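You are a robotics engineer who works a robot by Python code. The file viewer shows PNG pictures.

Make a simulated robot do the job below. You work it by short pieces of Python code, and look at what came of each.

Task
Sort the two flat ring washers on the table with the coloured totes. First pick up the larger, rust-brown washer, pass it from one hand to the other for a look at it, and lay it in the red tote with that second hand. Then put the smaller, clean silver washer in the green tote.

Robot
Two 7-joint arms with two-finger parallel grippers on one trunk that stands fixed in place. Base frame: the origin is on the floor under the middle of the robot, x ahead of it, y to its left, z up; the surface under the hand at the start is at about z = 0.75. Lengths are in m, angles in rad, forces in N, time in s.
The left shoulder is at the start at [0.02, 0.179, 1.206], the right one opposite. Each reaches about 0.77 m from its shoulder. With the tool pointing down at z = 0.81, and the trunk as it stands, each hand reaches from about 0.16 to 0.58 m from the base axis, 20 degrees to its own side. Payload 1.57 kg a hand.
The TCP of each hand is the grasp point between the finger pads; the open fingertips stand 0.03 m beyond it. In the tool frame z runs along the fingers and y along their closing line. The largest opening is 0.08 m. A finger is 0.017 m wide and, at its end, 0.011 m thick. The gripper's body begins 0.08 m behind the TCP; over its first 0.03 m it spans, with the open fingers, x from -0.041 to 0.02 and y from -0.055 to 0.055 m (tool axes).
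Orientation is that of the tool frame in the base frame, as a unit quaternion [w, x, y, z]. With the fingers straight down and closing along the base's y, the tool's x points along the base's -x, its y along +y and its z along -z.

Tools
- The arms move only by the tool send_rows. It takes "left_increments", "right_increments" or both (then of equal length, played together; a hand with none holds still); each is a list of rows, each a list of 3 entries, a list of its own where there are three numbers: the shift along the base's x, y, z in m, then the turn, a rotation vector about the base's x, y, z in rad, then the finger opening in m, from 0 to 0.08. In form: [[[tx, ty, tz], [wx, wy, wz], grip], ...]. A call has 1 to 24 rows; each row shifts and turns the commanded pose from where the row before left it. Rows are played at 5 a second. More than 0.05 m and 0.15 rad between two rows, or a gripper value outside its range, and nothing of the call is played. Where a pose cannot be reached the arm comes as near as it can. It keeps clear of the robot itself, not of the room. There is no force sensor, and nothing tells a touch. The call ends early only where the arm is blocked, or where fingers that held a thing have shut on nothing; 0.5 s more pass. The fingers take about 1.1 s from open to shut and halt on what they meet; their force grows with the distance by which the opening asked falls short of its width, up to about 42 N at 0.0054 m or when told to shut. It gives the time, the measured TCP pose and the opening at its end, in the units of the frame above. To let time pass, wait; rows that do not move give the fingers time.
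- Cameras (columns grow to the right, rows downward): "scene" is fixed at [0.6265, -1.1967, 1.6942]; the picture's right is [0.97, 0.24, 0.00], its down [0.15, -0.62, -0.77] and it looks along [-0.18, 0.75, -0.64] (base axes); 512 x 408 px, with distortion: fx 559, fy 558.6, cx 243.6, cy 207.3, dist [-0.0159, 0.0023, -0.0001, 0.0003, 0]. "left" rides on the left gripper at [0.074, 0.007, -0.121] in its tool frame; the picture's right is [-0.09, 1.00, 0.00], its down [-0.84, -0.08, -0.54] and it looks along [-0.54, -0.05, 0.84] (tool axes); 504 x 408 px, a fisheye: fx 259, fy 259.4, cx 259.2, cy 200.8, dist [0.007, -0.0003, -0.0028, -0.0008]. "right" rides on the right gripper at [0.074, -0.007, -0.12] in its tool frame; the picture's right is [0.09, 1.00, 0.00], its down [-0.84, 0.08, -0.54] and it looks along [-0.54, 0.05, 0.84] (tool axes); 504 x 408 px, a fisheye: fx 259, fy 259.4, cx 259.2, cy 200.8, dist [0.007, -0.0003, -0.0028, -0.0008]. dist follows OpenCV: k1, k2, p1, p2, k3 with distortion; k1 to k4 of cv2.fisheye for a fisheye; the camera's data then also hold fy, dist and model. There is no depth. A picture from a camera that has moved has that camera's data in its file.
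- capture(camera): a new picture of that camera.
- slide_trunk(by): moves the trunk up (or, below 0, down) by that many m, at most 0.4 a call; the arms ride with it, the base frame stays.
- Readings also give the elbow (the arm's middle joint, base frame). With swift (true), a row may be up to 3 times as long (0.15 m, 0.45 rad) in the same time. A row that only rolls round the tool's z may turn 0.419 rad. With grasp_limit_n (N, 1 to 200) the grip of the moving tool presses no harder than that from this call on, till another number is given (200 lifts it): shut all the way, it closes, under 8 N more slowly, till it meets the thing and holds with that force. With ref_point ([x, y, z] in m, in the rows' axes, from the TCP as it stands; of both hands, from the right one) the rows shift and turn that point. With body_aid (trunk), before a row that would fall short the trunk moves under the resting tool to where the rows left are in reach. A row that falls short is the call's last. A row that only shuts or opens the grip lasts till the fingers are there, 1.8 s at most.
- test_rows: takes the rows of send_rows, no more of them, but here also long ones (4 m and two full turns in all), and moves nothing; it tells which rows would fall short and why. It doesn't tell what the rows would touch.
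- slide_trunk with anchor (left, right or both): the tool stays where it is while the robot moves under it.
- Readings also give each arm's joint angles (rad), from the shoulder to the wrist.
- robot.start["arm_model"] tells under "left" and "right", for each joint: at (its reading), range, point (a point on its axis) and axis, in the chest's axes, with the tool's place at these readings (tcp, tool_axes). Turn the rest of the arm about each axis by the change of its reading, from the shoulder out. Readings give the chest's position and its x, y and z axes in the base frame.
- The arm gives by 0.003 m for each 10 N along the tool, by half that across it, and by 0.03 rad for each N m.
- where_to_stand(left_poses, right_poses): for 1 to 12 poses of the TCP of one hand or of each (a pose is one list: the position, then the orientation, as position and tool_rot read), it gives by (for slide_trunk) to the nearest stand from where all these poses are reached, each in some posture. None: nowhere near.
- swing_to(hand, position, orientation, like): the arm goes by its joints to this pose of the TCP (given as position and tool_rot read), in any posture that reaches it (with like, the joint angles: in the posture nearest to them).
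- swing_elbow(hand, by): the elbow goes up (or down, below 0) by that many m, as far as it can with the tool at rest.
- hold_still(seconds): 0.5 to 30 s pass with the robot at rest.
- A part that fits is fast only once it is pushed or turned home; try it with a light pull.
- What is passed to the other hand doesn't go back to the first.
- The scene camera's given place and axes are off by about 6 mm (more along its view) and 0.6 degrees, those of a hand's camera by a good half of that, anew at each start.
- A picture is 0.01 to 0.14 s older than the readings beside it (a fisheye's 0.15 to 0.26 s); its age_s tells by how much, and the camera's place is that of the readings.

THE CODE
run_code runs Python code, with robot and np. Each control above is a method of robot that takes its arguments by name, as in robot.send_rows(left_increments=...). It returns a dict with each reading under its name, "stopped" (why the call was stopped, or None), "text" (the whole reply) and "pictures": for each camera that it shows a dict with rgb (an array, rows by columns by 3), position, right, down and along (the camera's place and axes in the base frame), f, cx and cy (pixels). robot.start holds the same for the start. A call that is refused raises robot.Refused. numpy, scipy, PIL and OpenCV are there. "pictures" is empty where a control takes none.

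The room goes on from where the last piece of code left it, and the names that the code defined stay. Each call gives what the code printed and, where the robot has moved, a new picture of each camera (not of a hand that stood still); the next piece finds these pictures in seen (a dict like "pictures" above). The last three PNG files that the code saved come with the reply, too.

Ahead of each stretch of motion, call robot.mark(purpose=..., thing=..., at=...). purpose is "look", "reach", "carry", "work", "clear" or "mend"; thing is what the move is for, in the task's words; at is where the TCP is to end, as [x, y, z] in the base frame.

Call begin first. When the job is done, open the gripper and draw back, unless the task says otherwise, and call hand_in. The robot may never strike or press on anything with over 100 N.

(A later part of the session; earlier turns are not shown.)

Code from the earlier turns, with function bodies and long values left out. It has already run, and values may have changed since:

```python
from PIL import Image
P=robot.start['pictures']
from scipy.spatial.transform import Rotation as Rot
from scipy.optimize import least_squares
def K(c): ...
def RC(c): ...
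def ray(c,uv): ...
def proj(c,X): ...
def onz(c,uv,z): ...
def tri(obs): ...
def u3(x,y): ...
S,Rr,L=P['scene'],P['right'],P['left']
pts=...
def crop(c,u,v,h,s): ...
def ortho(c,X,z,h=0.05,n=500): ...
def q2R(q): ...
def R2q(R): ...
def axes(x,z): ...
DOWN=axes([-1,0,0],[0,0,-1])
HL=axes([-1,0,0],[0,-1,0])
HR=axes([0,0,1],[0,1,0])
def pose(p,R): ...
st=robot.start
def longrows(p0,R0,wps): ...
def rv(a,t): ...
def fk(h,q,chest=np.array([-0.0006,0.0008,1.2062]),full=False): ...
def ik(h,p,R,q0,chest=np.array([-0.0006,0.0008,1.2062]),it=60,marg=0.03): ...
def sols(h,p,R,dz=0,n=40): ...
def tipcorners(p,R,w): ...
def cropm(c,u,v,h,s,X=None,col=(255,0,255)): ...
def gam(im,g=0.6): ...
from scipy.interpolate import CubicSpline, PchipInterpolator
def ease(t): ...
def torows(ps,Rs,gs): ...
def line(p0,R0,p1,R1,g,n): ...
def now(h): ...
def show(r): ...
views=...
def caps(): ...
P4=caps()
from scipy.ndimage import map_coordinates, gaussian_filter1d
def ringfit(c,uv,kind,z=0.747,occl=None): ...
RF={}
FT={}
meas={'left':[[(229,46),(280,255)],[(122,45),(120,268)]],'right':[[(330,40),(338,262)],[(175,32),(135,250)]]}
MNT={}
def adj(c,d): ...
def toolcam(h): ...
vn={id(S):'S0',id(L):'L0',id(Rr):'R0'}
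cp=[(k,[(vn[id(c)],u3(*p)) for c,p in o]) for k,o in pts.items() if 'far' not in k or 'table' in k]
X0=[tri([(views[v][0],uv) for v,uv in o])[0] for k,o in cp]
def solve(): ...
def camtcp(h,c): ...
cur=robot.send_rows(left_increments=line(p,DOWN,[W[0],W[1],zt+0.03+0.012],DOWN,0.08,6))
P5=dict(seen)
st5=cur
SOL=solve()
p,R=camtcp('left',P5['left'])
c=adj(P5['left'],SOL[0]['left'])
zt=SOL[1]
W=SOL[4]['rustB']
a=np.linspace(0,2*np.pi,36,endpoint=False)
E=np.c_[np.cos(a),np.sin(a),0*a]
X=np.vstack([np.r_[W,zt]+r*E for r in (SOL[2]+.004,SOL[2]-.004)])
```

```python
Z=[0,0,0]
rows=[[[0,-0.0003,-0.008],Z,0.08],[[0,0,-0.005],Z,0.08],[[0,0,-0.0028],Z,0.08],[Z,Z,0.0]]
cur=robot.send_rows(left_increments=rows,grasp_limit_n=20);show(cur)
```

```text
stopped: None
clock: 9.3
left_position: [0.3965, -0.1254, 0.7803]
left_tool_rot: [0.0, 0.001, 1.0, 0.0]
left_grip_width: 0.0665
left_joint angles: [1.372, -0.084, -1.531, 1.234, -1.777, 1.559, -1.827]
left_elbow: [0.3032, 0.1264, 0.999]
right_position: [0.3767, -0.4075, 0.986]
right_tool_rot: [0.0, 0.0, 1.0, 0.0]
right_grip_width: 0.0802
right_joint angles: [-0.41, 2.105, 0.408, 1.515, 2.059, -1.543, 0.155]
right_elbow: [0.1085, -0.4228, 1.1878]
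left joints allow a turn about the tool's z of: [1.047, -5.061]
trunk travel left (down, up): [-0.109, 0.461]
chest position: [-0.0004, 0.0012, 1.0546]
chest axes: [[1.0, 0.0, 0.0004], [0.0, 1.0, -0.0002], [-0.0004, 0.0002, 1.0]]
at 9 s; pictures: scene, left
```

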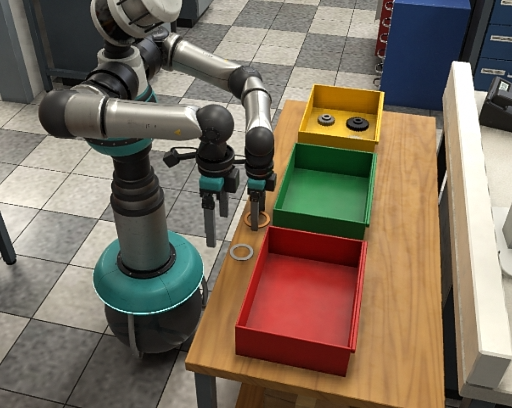

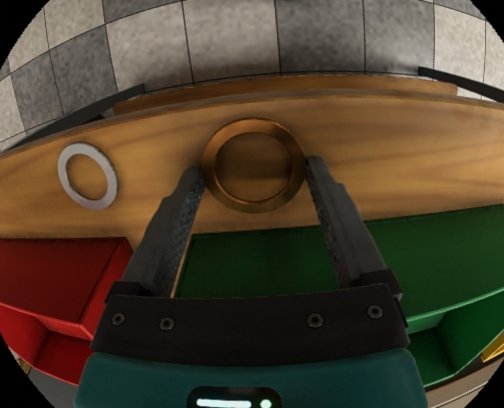

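```python
P6=dict(seen);st6=cur
print(camtcp('left',P6['left'])[0])
TC={h:adj(toolcam(h),SOL[0][h]) for h in ('left','right')}
X=np.vstack([np.r_[0,0,0.0265]+r*E for r in (.0332,.0252)])
Image.fromarray(np.hstack([gam(cropm(dict(TC['left'],rgb=P6['left']['rgb']),254,165,62.5,6,X),.7)])).save('a.png')
def path(wps,n):
    # wps: (t, pos, rotfraction); smooth, monotone between the way points
    t=[w[0] for w in wps];f=PchipInterpolator(t,np.array([np.r_[w[1],w[2]] for w in wps]))
    return f(ease(np.linspace(0,1,n+1)))
def pathrows(wps,R0,R1,g,n):
    A=path(wps,n);w=(R1*R0.inv()).as_rotvec()
    gs=[g]*(n+1) if np.isscalar(g) else g
    rows=torows(A[:,:3],[Rot.from_rotvec(a*w)*R0 for a in A[:,3]],gs)
    print('max step',max(np.linalg.norm(r[0]) for r in rows),max(np.linalg.norm(r[1]) for r in rows))
    return rows
p0=np.array([0.395,-0.1257,0.7773]);HLp=np.array([0.38,-0.07,1.0])
rowsL=pathrows([(0,p0,0),(0.18,p0+[0,0,0.05],0),(0.6,[0.385,-0.095,0.945],0.5),(1,HLp,1)],DOWN,HL,0.0,20)
print(robot.test_rows(left_increments=rowsL)['text'])
chest=np.array([0,0.001,1.0546]);q0=np.array(cur['right_joint angles'])
for seed in ([0.55,0.94,-0.35,1.76,2.5,-1.2,1.9],[0.5,0.8,-0.15,1.76,2.35,-1.3,2.0],[0.7,1.1,-0.6,1.76,2.7,-1.1,1.7]):
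    q1,e,el=ik('right',[0.38,-0.175,1.0],HR,seed,chest);print(q1,e,el)
    for t in np.linspace(0,1,7):
        tcp,Rt,ps,ax=fk('right',q0+t*(q1-q0),chest,True);print('   ',tcp,ps[3],ps[5])
```

```text
[ 0.397  -0.128   0.7786]
max step 0.019478455073796395 0.15486408196671705
every row is in reach
[ 0.5139  1.022  -0.2839  1.6674  2.6014 -1.3413  1.8908] 6.587512619873838e-05 [ 0.1217 -0.4225  0.9298]
    [ 0.3767 -0.4065  0.9852] [ 0.1068 -0.4231  1.1891] [ 0.3765 -0.4065  1.1952]
    [ 0.3587 -0.4054  0.9669] [ 0.0738 -0.4485  1.1528] [ 0.3433 -0.456   1.1701]
    [ 0.3525 -0.3848  0.9493] [ 0.0534 -0.4642  1.1066] [ 0.3216 -0.4852  1.1311]
    [ 0.3568 -0.3474  0.9399] [ 0.0483 -0.4694  1.0558] [ 0.3158 -0.4924  1.0861]
    [ 0.3671 -0.297   0.944 ] [ 0.0591 -0.464   1.0058] [ 0.3263 -0.477   1.044 ]
    [ 0.3771 -0.238   0.9642] [ 0.0846 -0.4482  0.9622] [ 0.3498 -0.4404  1.0133]
    [ 0.3799 -0.175   1.    ] [ 0.1217 -0.4225  0.9298] [ 0.3799 -0.385   1.    ]
[ 0.466   0.8789 -0.101   1.6674  2.4459 -1.4323  2.0207] 5.269366663009184e-05 [ 0.1296 -0.4006  0.8994]
    [ 0.3767 -0.4065  0.9852] [ 0.1068 -0.4231  1.1891] [ 0.3765 -0.4065  1.1952]
    [ 0.3586 -0.4074  0.9664] [ 0.0728 -0.4508  1.1469] [ 0.342  -0.4578  1.1696]
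    [ 0.3525 -0.3879  0.9478] [ 0.0524 -0.4663  1.0942] [ 0.3195 -0.4878  1.1295]
    [ 0.357  -0.3506  0.9371] [ 0.0485 -0.4688  1.0368] [ 0.3134 -0.4949  1.0834]
    [ 0.3677 -0.2994  0.9407] [ 0.0616 -0.4584  0.9812] [ 0.3244 -0.4789  1.0408]
    [ 0.3778 -0.2392  0.9617] [ 0.0899 -0.4353  0.9337] [ 0.3488 -0.4413  1.0108]
    [ 0.38  -0.175  1.   ] [ 0.1296 -0.4006  0.8994] [ 0.3799 -0.385   1.    ]
[ 0.6646  1.1714 -0.5804  1.6673  2.7936 -1.2652  1.7255] 5.512423062405928e-05 [ 0.1173 -0.4405  0.9689]
    [ 0.3767 -0.4065  0.9852] [ 0.1068 -0.4231  1.1891] [ 0.3765 -0.4065  1.1952]
    [ 0.3565 -0.4051  0.968 ] [ 0.0729 -0.4462  1.1593] [ 0.3426 -0.4563  1.1712]
    [ 0.3492 -0.3838  0.9516] [ 0.0517 -0.4617  1.1197] [ 0.3205 -0.486   1.1328]
    [ 0.3532 -0.3459  0.9433] [ 0.0458 -0.4689  1.0753] [ 0.3146 -0.4933  1.0879]
    [ 0.3639 -0.2957  0.948 ] [ 0.056  -0.4677  1.0318] [ 0.3257 -0.4777  1.0456]
    [ 0.3749 -0.2375  0.9675] [ 0.0809 -0.458   0.9948] [ 0.3498 -0.4406  1.0145]
    [ 0.38  -0.175  1.   ] [ 0.1173 -0.4405  0.9689] [ 0.3799 -0.385   1.    ]
at 9 s; pictures: scene, a.png
```

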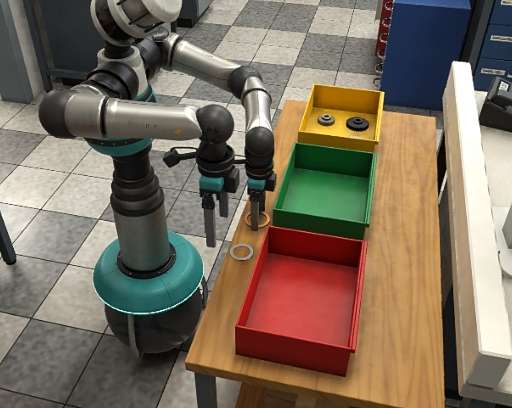

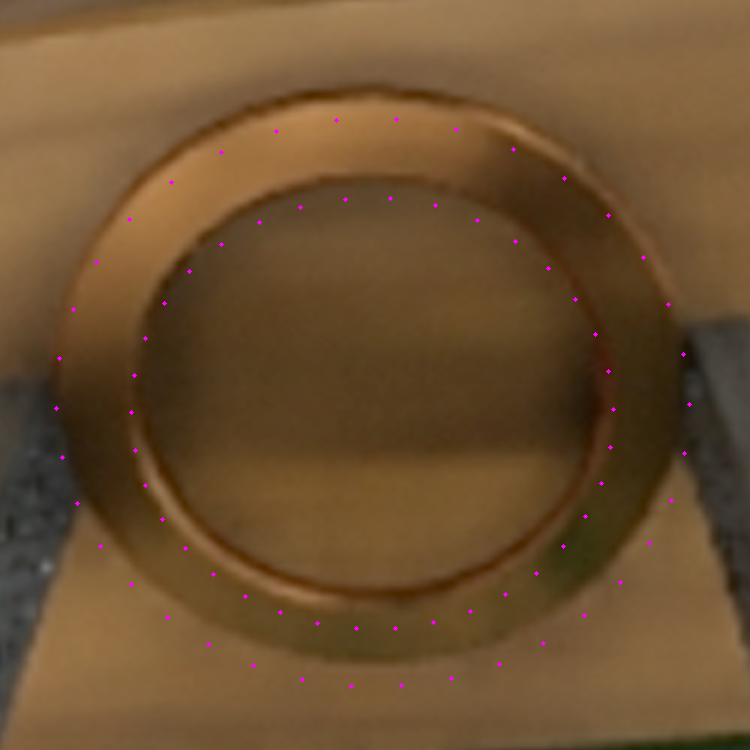

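```python
rowsL=pathrows([(0,p0,0),(0.18,p0+[0,0,0.05],0),(0.6,[0.385,-0.095,0.945],0.5),(1,HLp,1)],DOWN,HL,0.0,21)
robot.mark(purpose='carry',thing='larger, rust-brown washer',at=HLp.tolist())
cur=robot.send_rows(left_increments=rowsL);show(cur)
```

```text
max step 0.01866335706712569 0.1460650049921423
stopped: None
clock: 13.9
left_position: [0.3822, -0.0703, 0.9976]
left_tool_rot: [0.0, -0.002, 0.707, -0.707]
left_grip_width: 0.0664
left_joint angles: [0.728, 0.517, -0.639, 1.923, -1.185, 0.852, -2.379]
left_elbow: [0.2072, 0.308, 0.8756]
right_position: [0.3771, -0.4076, 0.9858]
right_tool_rot: [0.0, 0.0, 1.0, 0.0]
right_grip_width: 0.0802
right_joint angles: [-0.41, 2.107, 0.41, 1.511, 2.061, -1.546, 0.154]
right_elbow: [0.1079, -0.4238, 1.187]
left joints allow a turn about the tool's z of: [0.698, -6.283]
trunk travel left (down, up): [-0.109, 0.461]
chest position: [-0.0002, -0.0002, 1.0533]
chest axes: [[1.0, 0.0, 0.0], [0.0, 1.0, 0.0], [0.0, 0.0, 1.0]]
at 14 s; pictures: scene, left
```

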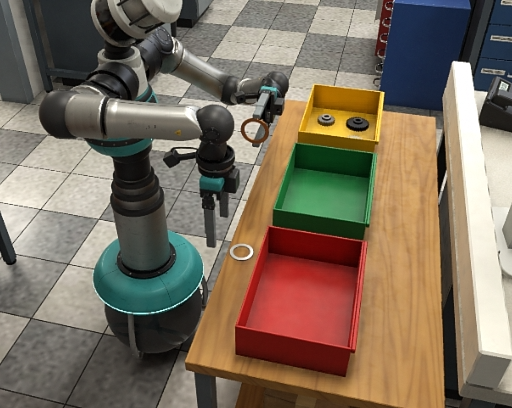

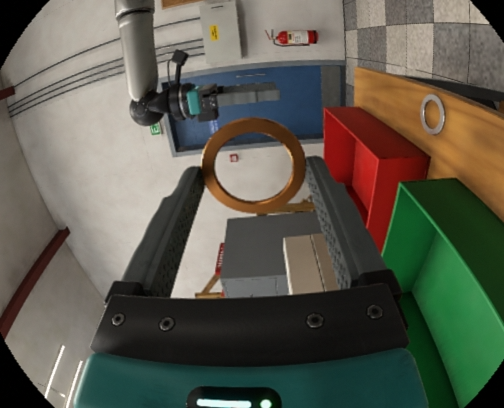

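```python
P7=dict(seen);st7=cur;print(camtcp('left',P7['left'])[0])
robot.mark(purpose='reach',thing='larger, rust-brown washer',at=[0.379,-0.124,0.998])
cur=robot.swing_to(hand='right',position=[0.379,-0.170,0.998],orientation=R2q(HR),like=[0.5,0.97,-0.22,1.67,2.54,-1.37,1.94]);show(cur)
P8=caps();st8=cur
Image.fromarray(np.hstack([crop(P8['left'],254,165,125,3),crop(P8['right'],254,165,125,3)])).save('a.png')
```

```text
[ 0.3801 -0.0718  1.0003]
stopped: None
clock: 16.7
left_position: [0.3819, -0.0705, 0.9974]
left_tool_rot: [0.0, -0.002, 0.708, -0.706]
left_grip_width: 0.0664
left_joint angles: [0.721, 0.517, -0.641, 1.922, -1.187, 0.853, -2.388]
left_elbow: [0.2081, 0.308, 0.8742]
right_position: [0.3782, -0.1693, 0.996]
right_tool_rot: [-0.499, 0.498, 0.501, 0.501]
right_grip_width: 0.0802
right_joint angles: [0.742, 1.208, -0.719, 1.684, 2.855, -1.227, 1.655]
right_elbow: [0.1143, -0.4437, 0.9806]
trunk travel left (down, up): [-0.109, 0.461]
chest position: [-0.0003, 0.0001, 1.0563]
chest axes: [[1.0, 0.0, 0.0], [0.0, 1.0, 0.0], [0.0, 0.0, 1.0]]
at 17 s; pictures: scene, right, a.png
```

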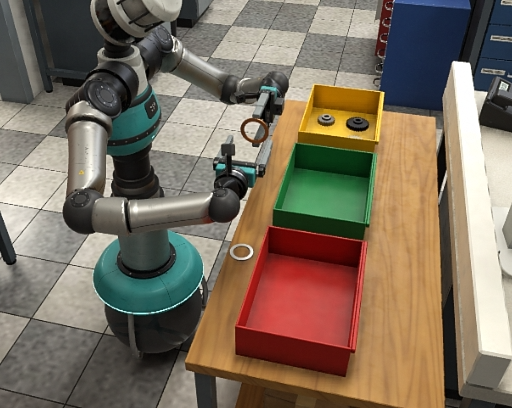

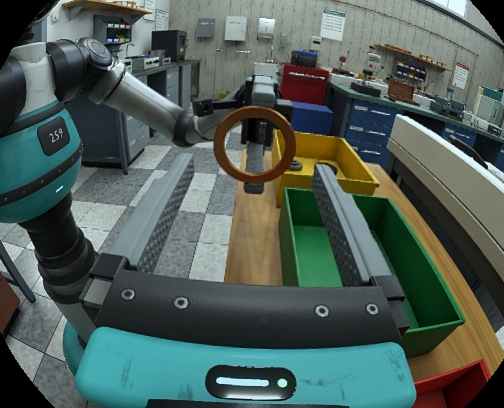

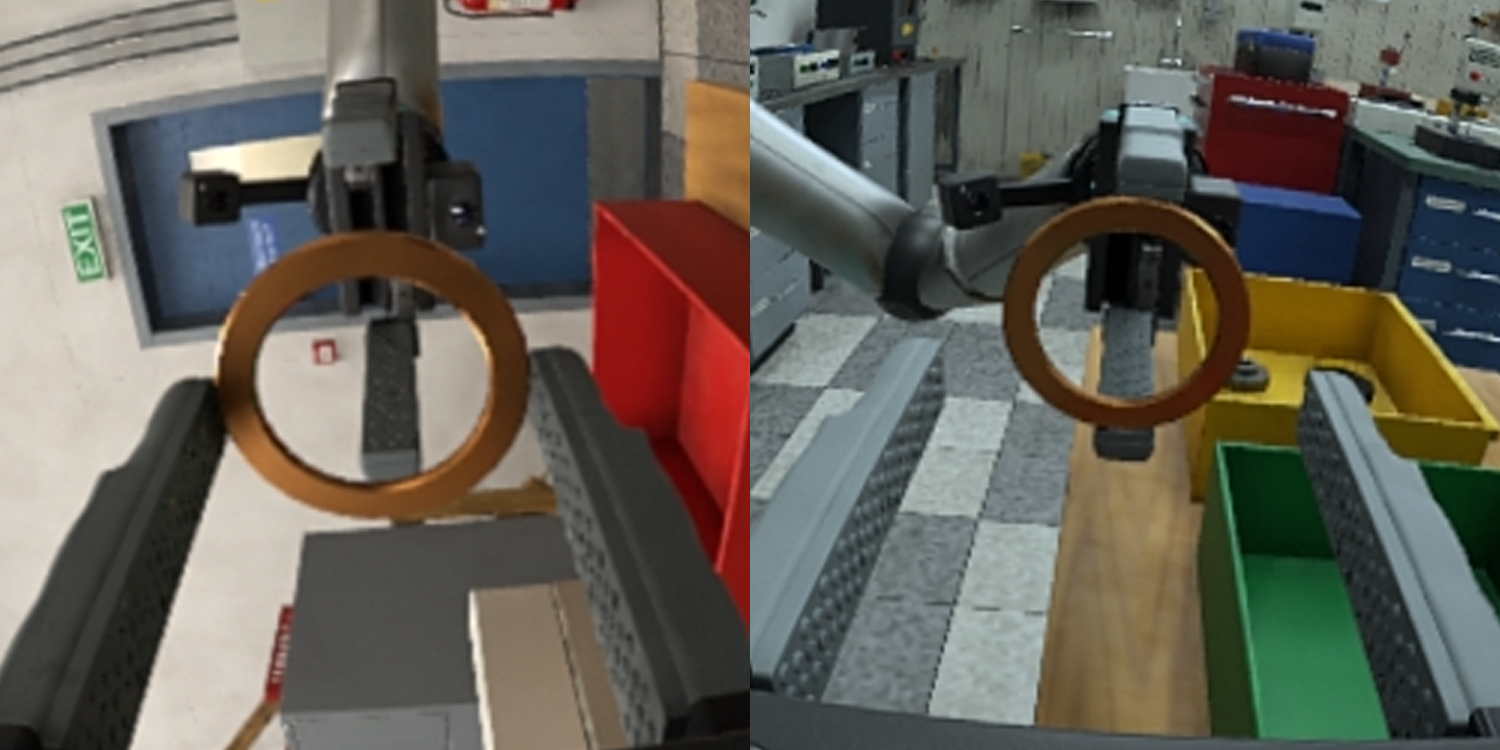

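```python
def toolring(h,rgb,X,ro=0.0333,ri=0.0253,th=0.003,kind='rust',tilt=False):
    c=dict(TC[h],rgb=rgb);im=rgb.astype(float);X=np.array(X,float);w=np.zeros(2)
    ch=(im[...,0]-im[...,2])/(im.sum(2)+30)*300 if kind=='rust' else im[...,2]
    for it,sp in enumerate((0.005,0.003,0.002)):
        U=[];Rw=Rot.from_rotvec([*w,0])
        for a in np.linspace(0,2*np.pi,90,endpoint=False):
            e=Rw.apply([np.cos(a),np.sin(a),0])
            for k,(r0,sg) in enumerate(((ro,-1),(ri,1))):
                rs=np.linspace(r0-sp,r0+sp,41);u=proj(c,X+rs[:,None]*e)
                v=map_coordinates(ch,[u[:,1],u[:,0]],order=3);g=sg*np.gradient(gaussian_filter1d(v,2));i=g.argmax()
                if 2<i<38 and sg*(v[-1]-v[0])>40: U.append([*u[i],k])
        U=np.array(U);D=ray(c,U[:,:2])
        def f(x):
            Rw=Rot.from_rotvec([x[4],x[5],0]);o=Rw.inv().apply(c['position']-x[:3]);d=Rw.inv().apply(D)
            rr=np.array([np.linalg.norm((o+d*((z-o[2])/d[:,2])[:,None])[:,:2],axis=1) for z in (-th/2,th/2)])
            return np.r_[np.where(U[:,2]==0,rr.min(0)-ro-x[3],rr.max(0)-ri+x[3]),x[4:]*(1e-4 if tilt else 10)]
        s=least_squares(f,np.r_[X,0,w],loss='soft_l1',f_scale=0.0002,x_scale=0.001);X=s.x[:3];w=s.x[4:]
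    return s.x,len(U),np.std(s.fun)
for t in (False,True):
    print('L',toolring('left',P8['left']['rgb'],[0.003,0,0.028],tilt=t))
    print('R',toolring('right',P8['right']['rgb'],[0.001,0,0.07],tilt=t))
for src in ('cam','read'):
    (pl,Rl),(pr,Rr_)=[(camtcp(h,P8[h]) if src=='cam' else now(h)) for h in ('left','right')]
    print(src,pl,pr,Rr_.inv().apply(pl+Rl.apply([0.0027,0,0.028])-pr))
```

```text
L (array([ 0.0017, -0.0002,  0.0309, -0.0002,  0.    ,  0.    ]), 169, np.float64(0.000542424403553867))
R (array([-0.0017, -0.0004,  0.0753, -0.0004, -0.    ,  0.    ]), 146, np.float64(0.0006999430567456887))
L (array([ 0.0018,  0.0001,  0.0299, -0.0003,  0.0326,  0.0402]), 171, np.float64(0.0005080544530876704))
R (array([-0.0012, -0.0005,  0.0734, -0.0004, -0.036 ,  0.0462]), 144, np.float64(0.000690372011590435))
cam [ 0.3797 -0.072   1.0002] [ 0.3782 -0.1678  0.997 ] [ 0.0033 -0.0012  0.0679]
read [ 0.3819 -0.0705  0.9974] [ 0.3782 -0.1693  0.996 ] [0.0013 0.0012 0.0708]
at 17 s; pictures: none, as the robot has not moved
```

```python
pr,Rr_=now('right');tgt=pr+[0,0.0445,0.001]
r=robot.test_rows(right_increments=longrows(pr,HR,[(tgt,HR,.08),(tgt+[0,-0.04,0],HR,.08),([0.51,-0.33,0.90],DOWN,.08),([0.51,-0.33,0.785],DOWN,.08),([0.51,-0.33,0.89],DOWN,.08),([0.386,-0.254,0.87],DOWN,.08),([0.386,-0.254,0.78],DOWN,.08),([0.386,-0.254,0.89],DOWN,.08),([0.51,-0.10,0.89],DOWN,.08),([0.51,-0.10,0.785],DOWN,.08)]))
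print(r['text'])
rows=line(pr,HR,tgt,HR,0.08,5)
if 'every row' in robot.test_rows(right_increments=rows)['text']:
    cur=robot.send_rows(right_increments=rows);show(cur)
    P9=caps();st9=cur
    Image.fromarray(np.hstack([crop(P9['left'],254,165,75,5),crop(P9['right'],254,165,75,5)])).save('a.png')
    for t in (False,True): print('R',toolring('right',P9['right']['rgb'],[0.0,0,0.027],tilt=t))
```

```text
every row is in reach
stopped: None
clock: 18.1
left_position: [0.3819, -0.0705, 0.9974]
left_tool_rot: [0.0, -0.002, 0.708, -0.706]
left_grip_width: 0.0664
left_joint angles: [0.721, 0.517, -0.641, 1.922, -1.187, 0.853, -2.388]
left_elbow: [0.2081, 0.308, 0.8742]
right_position: [0.3778, -0.125, 0.9982]
right_tool_rot: [0.5, -0.5, -0.5, -0.499]
right_grip_width: 0.0802
right_joint angles: [0.661, 1.094, -0.583, 1.791, 2.7, -1.115, 1.799]
right_elbow: [0.1287, -0.4292, 0.9539]
right joints allow a turn about the tool's z of: [1.222, -5.411]
trunk travel left (down, up): [-0.109, 0.461]
chest position: [-0.0003, 0.0001, 1.0562]
chest axes: [[1.0, 0.0, 0.0], [0.0, 1.0, 0.0], [0.0, 0.0, 1.0]]
R (array([-0.0028,  0.    ,  0.0331, -0.0005, -0.    ,  0.    ]), 148, np.float64(0.0007324970469534566))
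R (array([-0.0026, -0.0003,  0.0324, -0.0004, -0.0395,  0.0265]), 149, np.float64(0.0007187860989233771))
at 18 s; pictures: scene, right, a.png
```

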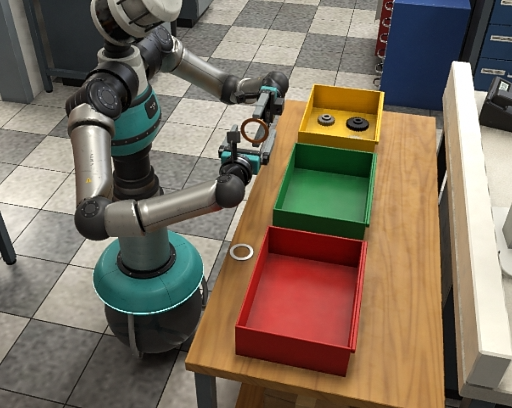

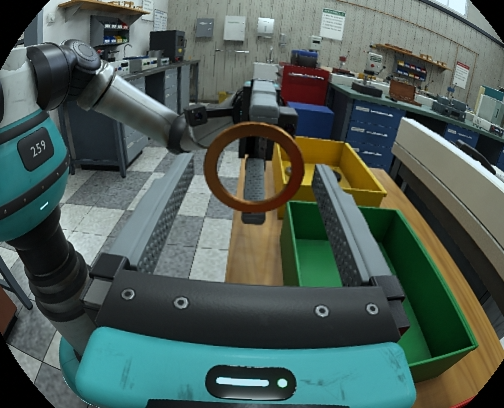

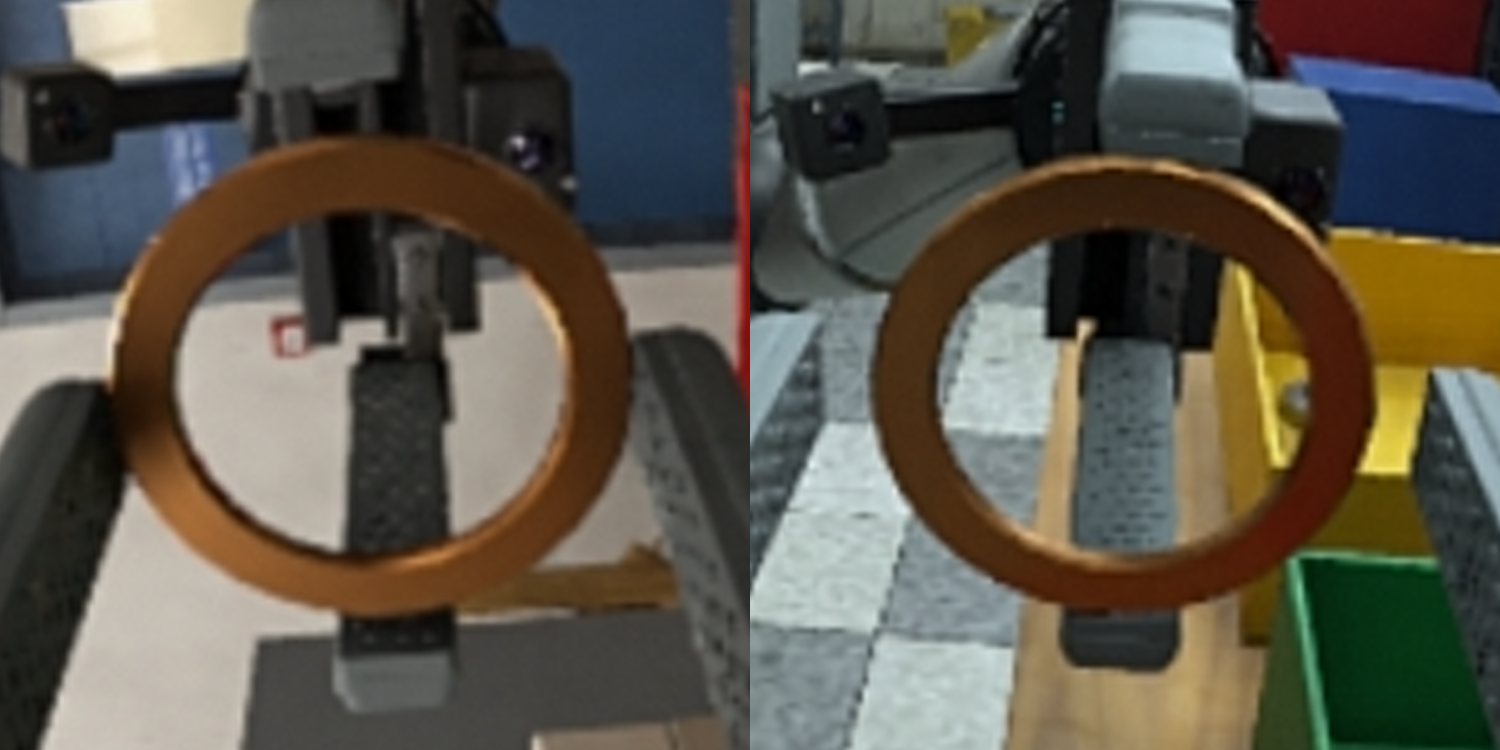

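```python
def uc(x,y): return np.array([254-75+x/5,165-75+y/5])
(pl,Rl),(pr,Rr_)=now('left'),now('right');Rrel=Rl.inv()*Rr_
print('readings',Rl.inv().apply(pr-pl),'cams',Rl.inv().apply(camtcp('right',P9['right'])[0]-camtcp('left',P9['left'])[0]))
xl=toolring('left',P9['left']['rgb'],[0.003,0,0.028])[0];xr=toolring('right',P9['right']['rgb'],[0.0,0,0.028])[0]
cl=onz(TC['left'],proj(TC['left'],xl[:3]),0.028)[0];ur=proj(TC['right'],xr[:3])[0];print(xl,cl)
def terms(t):
    toL=lambda X:t+Rrel.apply(X);toR=lambda X:Rrel.inv().apply(X-t)
    return {'ring':proj(TC['right'],toR(cl))[0]-ur,
     'rtip':proj(TC['left'],toL([0,0.04,0.03]) if toL([0,0.04,0.03])[0]<0 else toL([0,-0.04,0.03]))[0]-uc(396,651),
     'lensR':proj(TC['left'],toL(TC['right']['position']))[0]-uc(70,122),
     'lensL':proj(TC['right'],toR(TC['left']['position']))[0]-uc(93,128)}
for ks in (('ring','rtip'),('ring','lensR'),('ring','lensL'),('ring','rtip','lensR','lensL')):
    s=least_squares(lambda t:np.concatenate([terms(t)[k] for k in ks]),Rl.inv().apply(pr-pl),x_scale=0.001)
    print(ks,s.x,s.fun.round(1),'ring in right',Rrel.inv().apply(cl-s.x))
```

```text
readings [ 0.0043 -0.0009  0.0545] cams [0.0009 0.0022 0.0537]
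[ 0.0016 -0.0002  0.0309 -0.0002  0.      0.    ] [0.003 0.    0.028]
('ring', 'rtip') [ 0.0031 -0.0007  0.0572] [ 0.2 -0.3 -0.3  0.2] ring in right [-0.0007  0.      0.0292]
('ring', 'lensR') [ 0.0036 -0.0025  0.0618] [ 0.8 -0.9 -1.4  1.7] ring in right [-0.0024  0.0005  0.0338]
('ring', 'lensL') [0.0034 0.0049 0.0471] [ 1.  -1.2 -1.9  2.2] ring in right [0.005  0.0003 0.0191]
('ring', 'rtip', 'lensR', 'lensL') [0.0036 0.0002 0.0572] [ 1.  -1.5  0.9 -0.4 -0.2  2.4  0.1  3.8] ring in right [0.0002 0.0005 0.0292]
at 18 s; pictures: none, as the robot has not moved
```

```python
cur=robot.send_rows(right_increments=[[[0,0.0035,-0.0005],Z,0.08],[Z,Z,0.0]],grasp_limit_n=20);show(cur)
P10=caps()
Image.fromarray(np.hstack([crop(P10['left'],254,165,75,5),crop(P10['right'],254,165,75,5)])).save('a.png')
for t in (False,True): print('R',toolring('right',P10['right']['rgb'],[0.0,0,0.027],tilt=t),'L',toolring('left',P10['left']['rgb'],[0.003,0,0.028],tilt=t))
```

```text
stopped: None
clock: 19.6
left_position: [0.3819, -0.0705, 0.9974]
left_tool_rot: [0.0, -0.002, 0.708, -0.706]
left_grip_width: 0.0664
left_joint angles: [0.723, 0.517, -0.641, 1.922, -1.187, 0.853, -2.384]
left_elbow: [0.2081, 0.308, 0.8742]
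right_position: [0.3784, -0.1217, 0.9987]
right_tool_rot: [0.5, -0.5, -0.5, -0.5]
right_grip_width: 0.0649
right_joint angles: [0.648, 1.073, -0.56, 1.796, 2.674, -1.112, 1.82]
right_elbow: [0.1308, -0.4275, 0.948]
right joints allow a turn about the tool's z of: [1.222, -5.411]
trunk travel left (down, up): [-0.109, 0.461]
chest position: [0.0006, 0.0015, 1.0561]
chest axes: [[1.0, 0.0, 0.0], [0.0, 1.0, 0.0], [0.0, 0.0, 1.0]]
R (array([-0.002 ,  0.    ,  0.0271, -0.0006, -0.    , -0.    ]), 153, np.float64(0.0007423613163523752)) L (array([ 0.0013, -0.0002,  0.0313, -0.0002,  0.    ,  0.    ]), 171, np.float64(0.0006260624412199335))
R (array([-0.0021, -0.0002,  0.0271, -0.0005, -0.0384,  0.0083]), 152, np.float64(0.0007285246246773245)) L (array([ 0.0016,  0.0002,  0.0299, -0.0003,  0.0321,  0.051 ]), 173, np.float64(0.0005817128958013756))
at 20 s; pictures: scene, right, a.png
```

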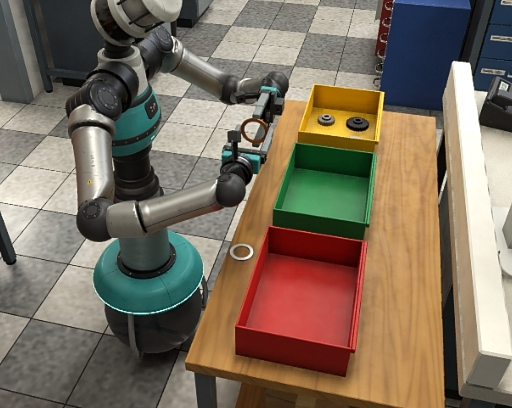

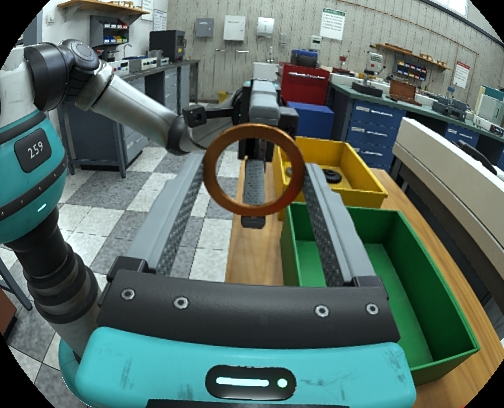

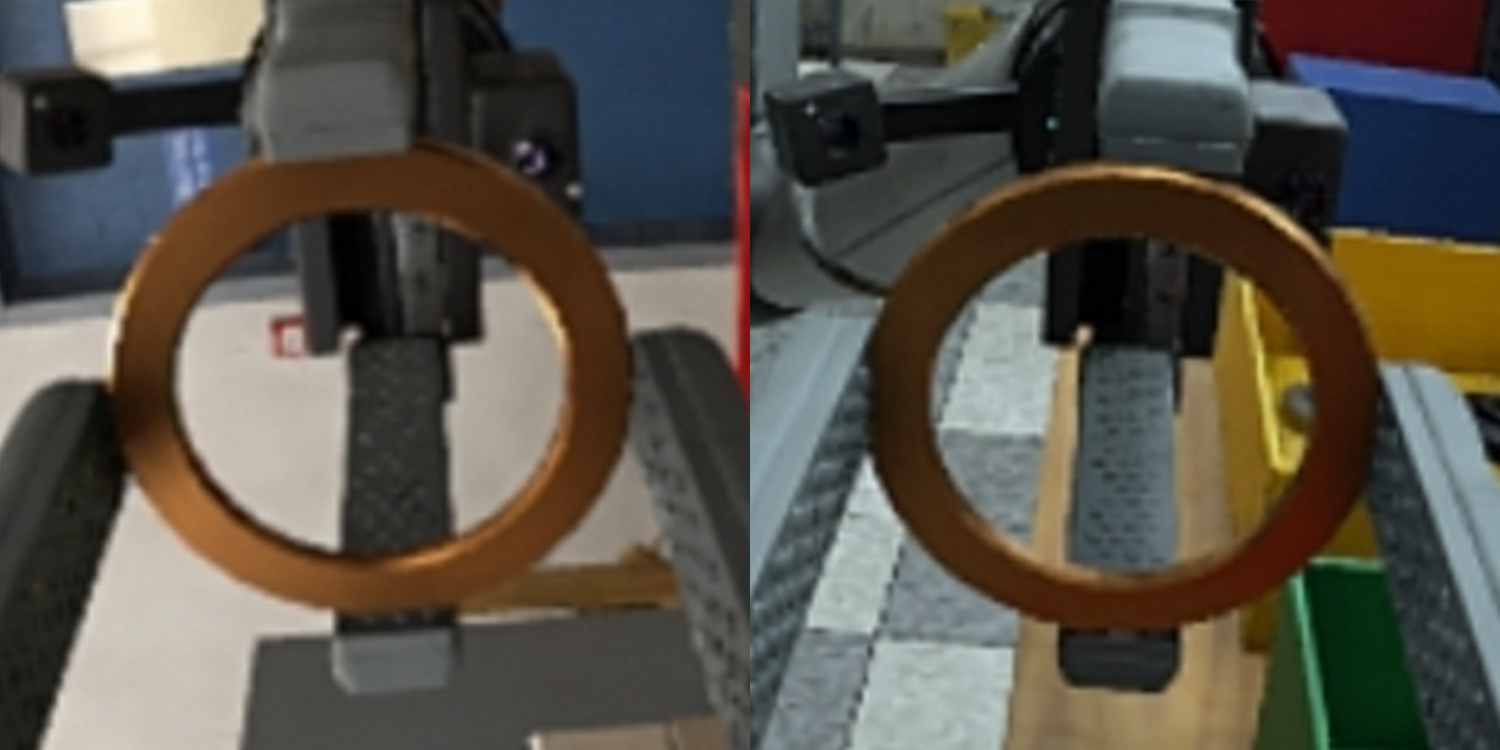

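```python
pl,Rl=now('left');tgt=pl+[-0.02,0.16,0]
rows=[[Z,Z,0.08]]+line(pl,HL,tgt,HL,0.08,7)
t=robot.test_rows(left_increments=rows)['text'];print(t)
if 'every row' in t:
    robot.mark(purpose='clear',thing='larger, rust-brown washer',at=tgt.tolist())
    cur=robot.send_rows(left_increments=rows);show(cur)
    P11=caps()
    for t in (False,True): print('R',toolring('right',P11['right']['rgb'],[0.0,0,0.027],tilt=t))
```

```text
every row is in reach
stopped: None
clock: 21.9
left_position: [0.3628, 0.0879, 0.9975]
left_tool_rot: [0.0, -0.002, 0.708, -0.706]
left_grip_width: 0.0797
left_joint angles: [0.45, 0.827, -0.232, 1.932, -0.808, 1.152, -2.601]
left_elbow: [0.1317, 0.3898, 0.886]
right_position: [0.3785, -0.1218, 0.9986]
right_tool_rot: [-0.5, 0.5, 0.5, 0.5]
right_grip_width: 0.0647
right_joint angles: [0.648, 1.073, -0.56, 1.796, 2.674, -1.112, 1.82]
right_elbow: [0.1308, -0.4275, 0.948]
left joints allow a turn about the tool's z of: [0.698, -6.283]
trunk travel left (down, up): [-0.109, 0.461]
chest position: [0.0007, 0.0014, 1.0561]
chest axes: [[1.0, 0.0, -0.0001], [0.0, 1.0, 0.0001], [0.0001, -0.0001, 1.0]]
R (array([-0.0023,  0.0001,  0.027 , -0.0007, -0.    , -0.    ]), 151, np.float64(0.0006141451642732402))
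R (array([-0.0027, -0.0001,  0.0279, -0.0006, -0.018 , -0.0169]), 151, np.float64(0.0005842218899169728))
at 22 s; pictures: scene, right, left
```

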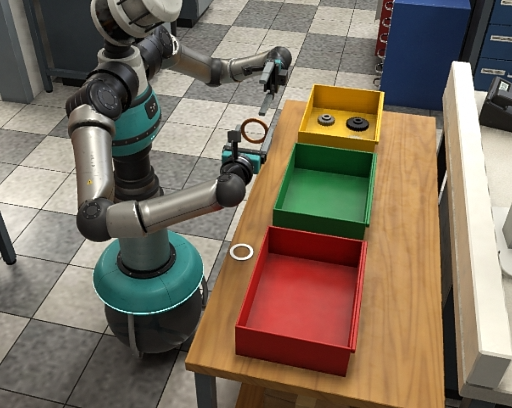

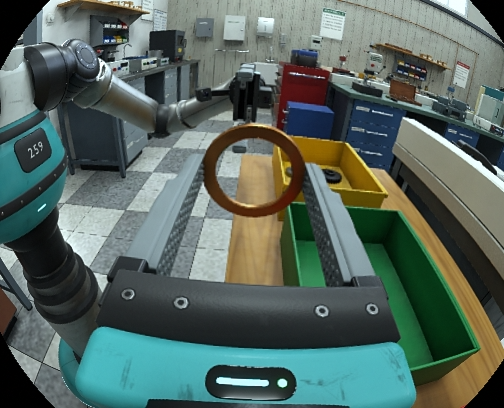

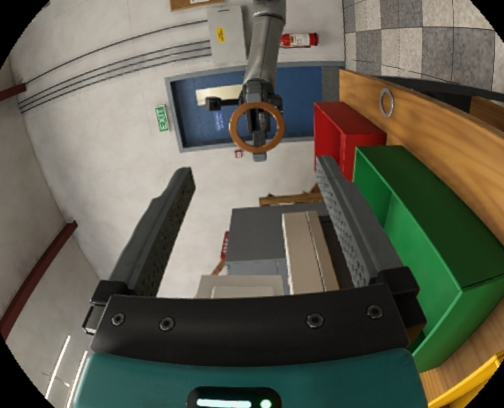

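```python
Sa,Ra,La=adj(S,SOL[0][None]),adj(Rr,SOL[0]['right']),adj(L,SOL[0]['left'])
for k,o in {'red floor far-left':[(Sa,(1074,801)),(Ra,(943,648)),(La,(350,634))],'green floor far-left':[(Sa,(1108,537)),(Ra,(1285,668)),(La,(940,590))],'silver':[(Sa,(724,756)),(Ra,(1000,312)),(La,(305,247))]}.items():
    print(k,*tri([(c,u3(*p)) for c,p in o]))
pr,Rr_=now('right');RED=np.array([0.512,-0.335,0.785])
rows=pathrows([(0,pr,0),(0.35,[0.455,-0.245,0.97],0.53),(0.72,[0.51,-0.332,0.895],0.98),(0.85,[*RED[:2],0.85],1),(1,[*RED[:2],0.80],1)],HR,DOWN,0.0,24)
t=robot.test_rows(right_increments=rows)['text'];print(t)
if 'every row' in t and max(np.linalg.norm(r[1]) for r in rows)<0.15:
    robot.mark(purpose='carry',thing='larger, rust-brown washer',at=RED.tolist())
    cur=robot.send_rows(right_increments=rows);show(cur)
```

```text
red floor far-left [ 0.6429 -0.2699  0.7896] [array([-7.3, -4. ]), array([-7.9,  3.2]), array([7.1, 1.2])]
green floor far-left [0.6618 0.1149 0.7507] [array([-0.4, -0.4]), array([-0.9,  1.2]), array([ 0.6, -1.5])]
silver [ 0.386  -0.2534  0.7499] [array([ 0.3, -0.1]), array([-0.1, -0. ]), array([-0. , -0.3])]
max step 0.02073612864405134 0.16731793993303062
every row is in reach
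at 22 s; pictures: scene
```

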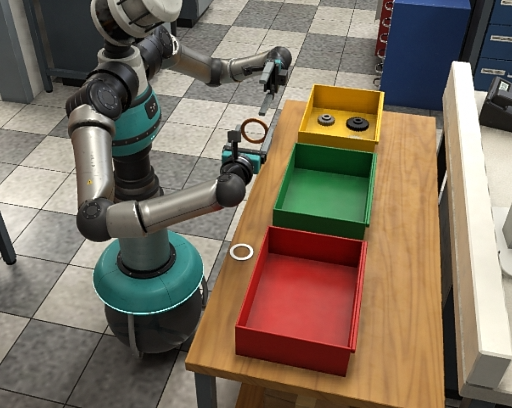

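```python
rows=pathrows([(0,pr,0),(0.35,[0.452,-0.24,0.975],0.5),(0.72,[0.508,-0.328,0.90],0.95),(0.85,[*RED[:2],0.85],1),(1,[*RED[:2],0.80],1)],HR,DOWN,0.0,24)
t=robot.test_rows(right_increments=rows)['text'];print(t)
if 'every row' in t and max(np.linalg.norm(r[1]) for r in rows)<0.15:
    robot.mark(purpose='carry',thing='larger, rust-brown washer',at=RED.tolist())
    cur=robot.send_rows(right_increments=rows);show(cur)
else: print([round(np.linalg.norm(r[1]),3) for r in rows])
```

```text
max step 0.020144896347312844 0.15670374111527796
every row is in reach
[np.float64(0.075), np.float64(0.089), np.float64(0.102), np.float64(0.112), np.float64(0.121), np.float64(0.128), np.float64(0.133), np.float64(0.137), np.float64(0.138), np.float64(0.145), np.float64(0.155), np.float64(0.157), np.float64(0.15), np.float64(0.134), np.float64(0.111), np.float64(0.082), np.float64(0.056), np.float64(0.045), np.float64(0.023), np.float64(0.001), np.float64(0.0), np.float64(0.0), np.float64(0.0), np.float64(0.0)]
at 22 s; pictures: scene
```

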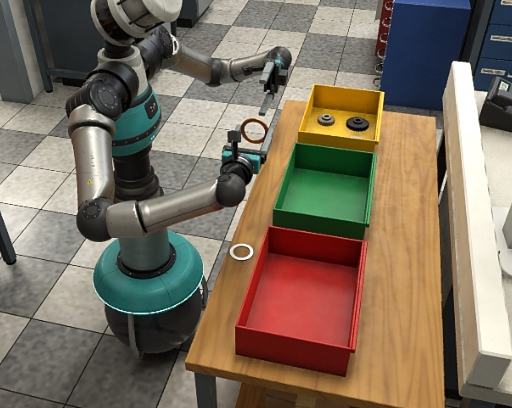

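```python
w=(DOWN*HR.inv()).as_rotvec()
prof=np.array([.07,.10,.125]+[.138]*10+[.13,.11,.085,.06,.03]+[0]*6);prof/=prof.sum()
for r,a in zip(rows,prof): r[1]=list(map(float,a*w))
t=robot.test_rows(right_increments=rows)['text'];print(t,max(np.linalg.norm(r[1]) for r in rows))
if 'every row' in t:
    robot.mark(purpose='carry',thing='larger, rust-brown washer',at=RED.tolist())
    cur=robot.send_rows(right_increments=rows);show(cur)
```

```text
every row is in reach 0.13829020293313918
stopped: None
clock: 27.2
left_position: [0.3625, 0.0878, 0.9975]
left_tool_rot: [0.0, -0.002, 0.708, -0.706]
left_grip_width: 0.0797
left_joint angles: [0.454, 0.834, -0.239, 1.934, -0.801, 1.145, -2.602]
left_elbow: [0.1312, 0.3912, 0.8884]
right_position: [0.5126, -0.3343, 0.8006]
right_tool_rot: [-0.001, 0.001, 1.0, 0.001]
right_grip_width: 0.0646
right_joint angles: [1.592, 0.771, -1.806, 0.995, 1.707, -1.396, 0.209]
right_elbow: [0.2448, -0.3638, 1.0535]
right joints allow a turn about the tool's z of: [2.793, -3.142]
trunk travel left (down, up): [-0.109, 0.461]
chest position: [0.0006, -0.0002, 1.0543]
chest axes: [[1.0, 0.0, 0.0], [0.0, 1.0, -0.0001], [0.0, 0.0001, 1.0]]
at 27 s; pictures: scene, right
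```

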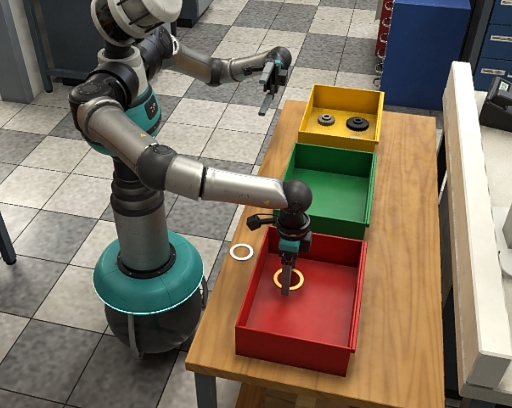

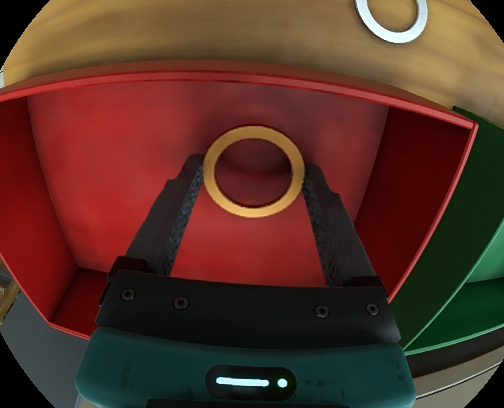

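```python
c=adj(seen['right'],SOL[0]['right']);print(camtcp('right',seen['right'])[0])
print(onz(c,[(387,110),(357,218),(28,100),(78,266)],0.753))
rows=[[[0,0,-0.008],Z,0.0],[[0,0,-0.005],Z,0.0],[[0,0,-0.003],Z,0.0]]
cur=robot.send_rows(right_increments=rows);show(cur)
```

```text
[ 0.514  -0.3329  0.7989]
[[ 0.4644 -0.2436  0.753 ]
 [ 0.5577 -0.2415  0.753 ]
 [ 0.465  -0.5302  0.753 ]
 [ 0.66   -0.5331  0.753 ]]
stopped: None
clock: 28.0
left_position: [0.36, 0.0886, 0.9977]
left_tool_rot: [0.0, -0.002, 0.708, -0.706]
left_grip_width: 0.0797
left_joint angles: [0.454, 0.834, -0.239, 1.934, -0.801, 1.147, -2.604]
left_elbow: [0.1312, 0.3912, 0.8884]
right_position: [0.5125, -0.3356, 0.7863]
right_tool_rot: [0.0, 0.002, 1.0, 0.0]
right_grip_width: 0.0646
right_joint angles: [1.56, 0.764, -1.801, 0.979, 1.7, -1.37, 0.206]
right_elbow: [0.2503, -0.3592, 1.0464]
right joints allow a turn about the tool's z of: [2.793, -3.142]
trunk travel left (down, up): [-0.109, 0.461]
chest position: [0.0001, 0.0001, 1.0544]
chest axes: [[1.0, 0.0, 0.0005], [0.0, 1.0, -0.0003], [-0.0005, 0.0003, 1.0]]
at 28 s; pictures: scene, right
```

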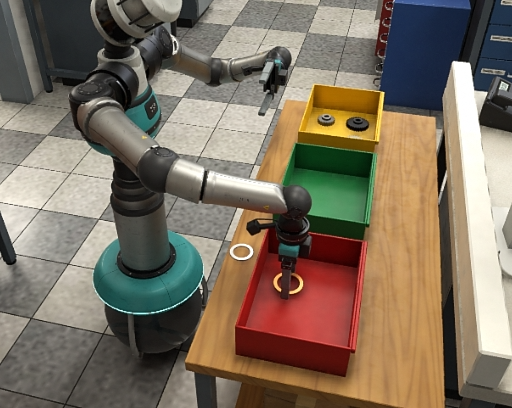

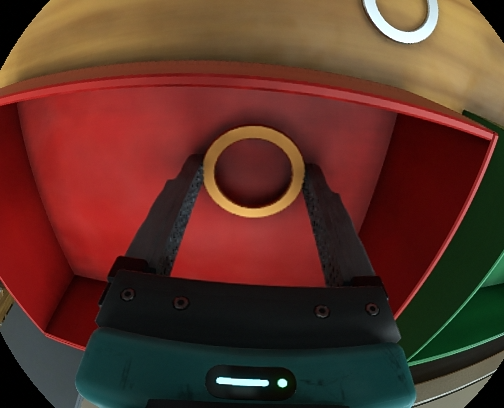

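```python
print(camtcp('right',seen['right'])[0])
pc=np.array([0.512,-0.335,0.786]);up=np.array([0.50,-0.328,0.88])
rows=[[[0,0,0.002],Z,0.0],[Z,Z,0.08]]+pathrows([(0,pc,0),(0.4,pc+[0,0,0.035],0),(1,up,0)],DOWN,DOWN,0.08,5)
robot.mark(purpose='clear',thing='larger, rust-brown washer',at=up.tolist())
cur=robot.send_rows(right_increments=rows);show(cur)
P12=cur['pictures'];st12=cur
if cur['stopped'] is None and cur['right_grip_width']>0.078:
    SV=np.array([0.386,-0.254,0.781])
    rows=pathrows([(0,up,0),(0.35,[0.445,-0.292,0.895],0),(0.7,[0.392,-0.258,0.86],0),(1,[*SV[:2],0.80],0)],DOWN,DOWN,0.08,10)
    t=robot.test_rows(right_increments=rows)['text'];print(t)
    if 'every row' in t:
        robot.mark(purpose='reach',thing='smaller, clean silver washer',at=SV.tolist())
        cur=robot.send_rows(right_increments=rows);show(cur)
```

```text
[ 0.5135 -0.3331  0.7866]
max step 0.0234818657546655 0.0
stopped: None
clock: 30.1
left_position: [0.3605, 0.0883, 0.9975]
left_tool_rot: [0.0, -0.002, 0.708, -0.706]
left_grip_width: 0.0797
left_joint angles: [0.454, 0.834, -0.239, 1.934, -0.801, 1.147, -2.602]
left_elbow: [0.1331, 0.3899, 0.8859]
right_position: [0.4989, -0.3287, 0.8796]
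right_tool_rot: [0.0, 0.002, 1.0, 0.0]
right_grip_width: 0.0795
right_joint angles: [1.768, 0.833, -1.801, 1.131, 1.726, -1.552, 0.286]
right_elbow: [0.2342, -0.3775, 1.0905]
right joints allow a turn about the tool's z of: [2.793, -3.142]
trunk travel left (down, up): [-0.109, 0.461]
chest position: [0.0006, -0.0002, 1.0542]
chest axes: [[1.0, 0.0, 0.0], [0.0, 1.0, 0.0], [0.0, 0.0, 1.0]]
max step 0.028548313323709912 0.0
every row is in reach
stopped: None
clock: 32.5
left_position: [0.3618, 0.0874, 0.9974]
left_tool_rot: [0.0, -0.002, 0.708, -0.706]
left_grip_width: 0.0797
left_joint angles: [0.454, 0.834, -0.241, 1.932, -0.801, 1.147, -2.606]
left_elbow: [0.1303, 0.3896, 0.8896]
right_position: [0.3884, -0.2537, 0.7996]
right_tool_rot: [-0.001, 0.002, 1.0, 0.0]
right_grip_width: 0.0795
right_joint angles: [1.688, 1.07, -1.878, 1.871, 1.566, -1.361, 0.796]
right_elbow: [0.18, -0.4236, 1.0663]
right joints allow a turn about the tool's z of: [2.094, -3.665]
trunk travel left (down, up): [-0.109, 0.461]
chest position: [0.0001, -0.0005, 1.0565]
chest axes: [[1.0, 0.0, 0.0], [0.0, 1.0, 0.0], [0.0, 0.0, 1.0]]
at 33 s; pictures: scene, right
```

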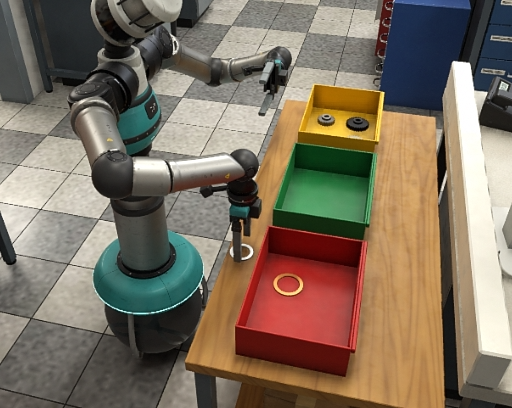

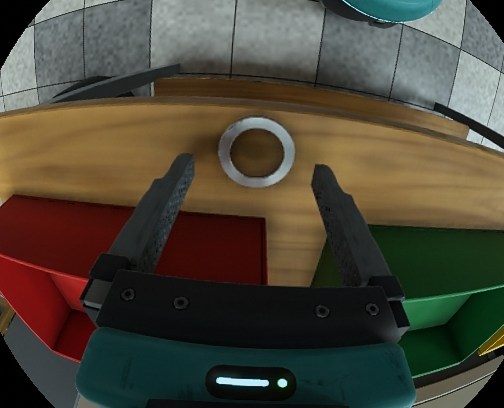

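```python
P13=dict(seen);p,R=camtcp('right',P13['right']);print(p)
c=adj(P13['right'],SOL[0]['right'])
for z in (0.751,0.7535): 
    f=ringfit(c,(256,152),'silver',z=z);print(f,f[0]-p,(f[1]+f[2])/2)
print(toolring('right',P13['right']['rgb'],[0.003,0,0.047],ro=0.0282,ri=0.0202,kind='silver'))
Image.fromarray(np.hstack([crop(S,242,245,31.25,8),crop(P13['scene'],242,245,31.25,8),crop(P13['right'],256,152,50,5)])).save('a.png')
```

```text
[ 0.3883 -0.2532  0.8005]
(array([ 0.385 , -0.2519,  0.751 ]), np.float64(0.02736849875349413), np.float64(0.01946820673880296), 144, np.float64(0.0003552072910274738)) [-0.0033  0.0012 -0.0495] 0.023418352746148546
(array([ 0.384 , -0.252 ,  0.7535]), np.float64(0.02697438099027576), np.float64(0.019193393569476226), 144, np.float64(0.00035209701672421934)) [-0.0043  0.0012 -0.047 ] 0.023083887279875995
(array([ 0.0009,  0.0015,  0.0554, -0.0003, -0.    ,  0.    ]), 180, np.float64(0.0004258639357735969))
at 33 s; pictures: a.png
```

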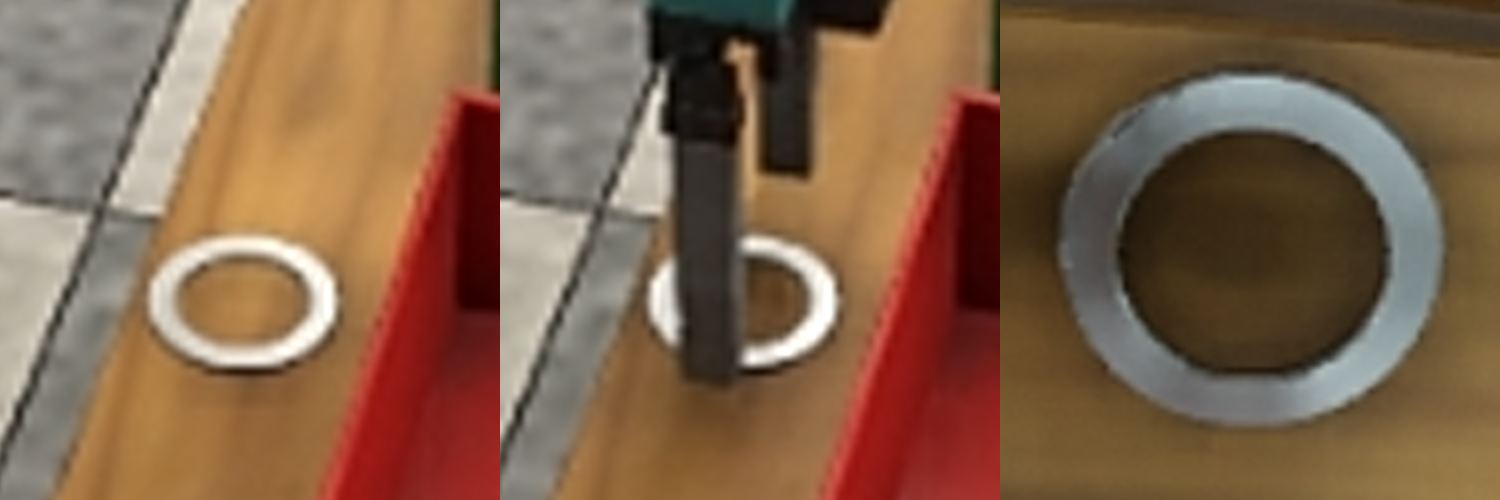

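```python
cur=robot.hold_still(seconds=0.5);print(cur['right_position'])
P14=caps();p,R=camtcp('right',P14['right']);print(p)
c=adj(P14['right'],SOL[0]['right'])
for z in (0.751,0.7535): 
    f=ringfit(c,(256,154),'silver',z=z);print(f,f[0]-p,(f[1]+f[2])/2)
print(toolring('right',P14['right']['rgb'],[0.003,0,0.05],ro=0.0282,ri=0.0202,kind='silver'))
```

```text
[0.3885, -0.2536, 0.8001]
[ 0.3886 -0.2531  0.8011]
(array([ 0.3869, -0.2517,  0.751 ]), np.float64(0.028335194928029148), np.float64(0.02008357650524467), 144, np.float64(0.00032841210631516987)) [-0.0016  0.0014 -0.0501] 0.02420938571663691
(array([ 0.3859, -0.2518,  0.7535]), np.float64(0.02792239030051191), np.float64(0.019788477783804864), 144, np.float64(0.00032499056400227304)) [-0.0027  0.0013 -0.0476] 0.023855434042158386
(array([ 0.0016,  0.0015,  0.0502, -0.0003,  0.    ,  0.    ]), 180, np.float64(0.00037001601473630704))
at 33 s; pictures: scene
```

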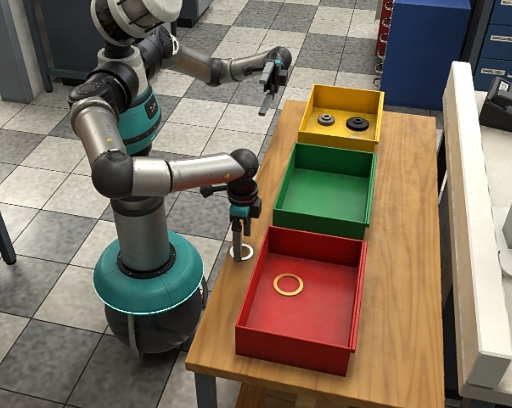

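```python
rows=[[[-0.0015,0.0008,-0.009],Z,0.072],[[-0.001,0.0005,-0.0065],Z,0.072],[[0,0,-0.003],Z,0.072],[[0,0,-0.001],Z,0.072],[Z,Z,0.0]]
cur=robot.send_rows(right_increments=rows,grasp_limit_n=20);show(cur)
P15=caps()
print(toolring('right',P15['right']['rgb'],[0.0,0,0.03],ro=0.0282,ri=0.0202,kind='silver'))
Image.fromarray(gam(crop(P15['right'],254,170,62.5,6),.7)).save('a.png')
```

```text
stopped: None
clock: 35.5
left_position: [0.3618, 0.0874, 0.9974]
left_tool_rot: [0.0, -0.002, 0.708, -0.706]
left_grip_width: 0.0797
left_joint angles: [0.454, 0.833, -0.241, 1.932, -0.801, 1.147, -2.606]
left_elbow: [0.1303, 0.3896, 0.8896]
right_position: [0.3835, -0.2532, 0.7799]
right_tool_rot: [0.0, 0.002, 1.0, 0.0]
right_grip_width: 0.0556
right_joint angles: [1.644, 1.068, -1.888, 1.874, 1.529, -1.318, 0.81]
right_elbow: [0.1839, -0.4184, 1.0602]
right joints allow a turn about the tool's z of: [2.094, -3.665]
trunk travel left (down, up): [-0.109, 0.461]
chest position: [0.0001, -0.0005, 1.0565]
chest axes: [[1.0, 0.0, 0.0], [0.0, 1.0, 0.0], [0.0, 0.0, 1.0]]
(array([-0.0015, -0.    ,  0.0302, -0.0004,  0.    , -0.    ]), 151, np.float64(0.00035502436871298886))
at 36 s; pictures: scene, right, a.png
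```

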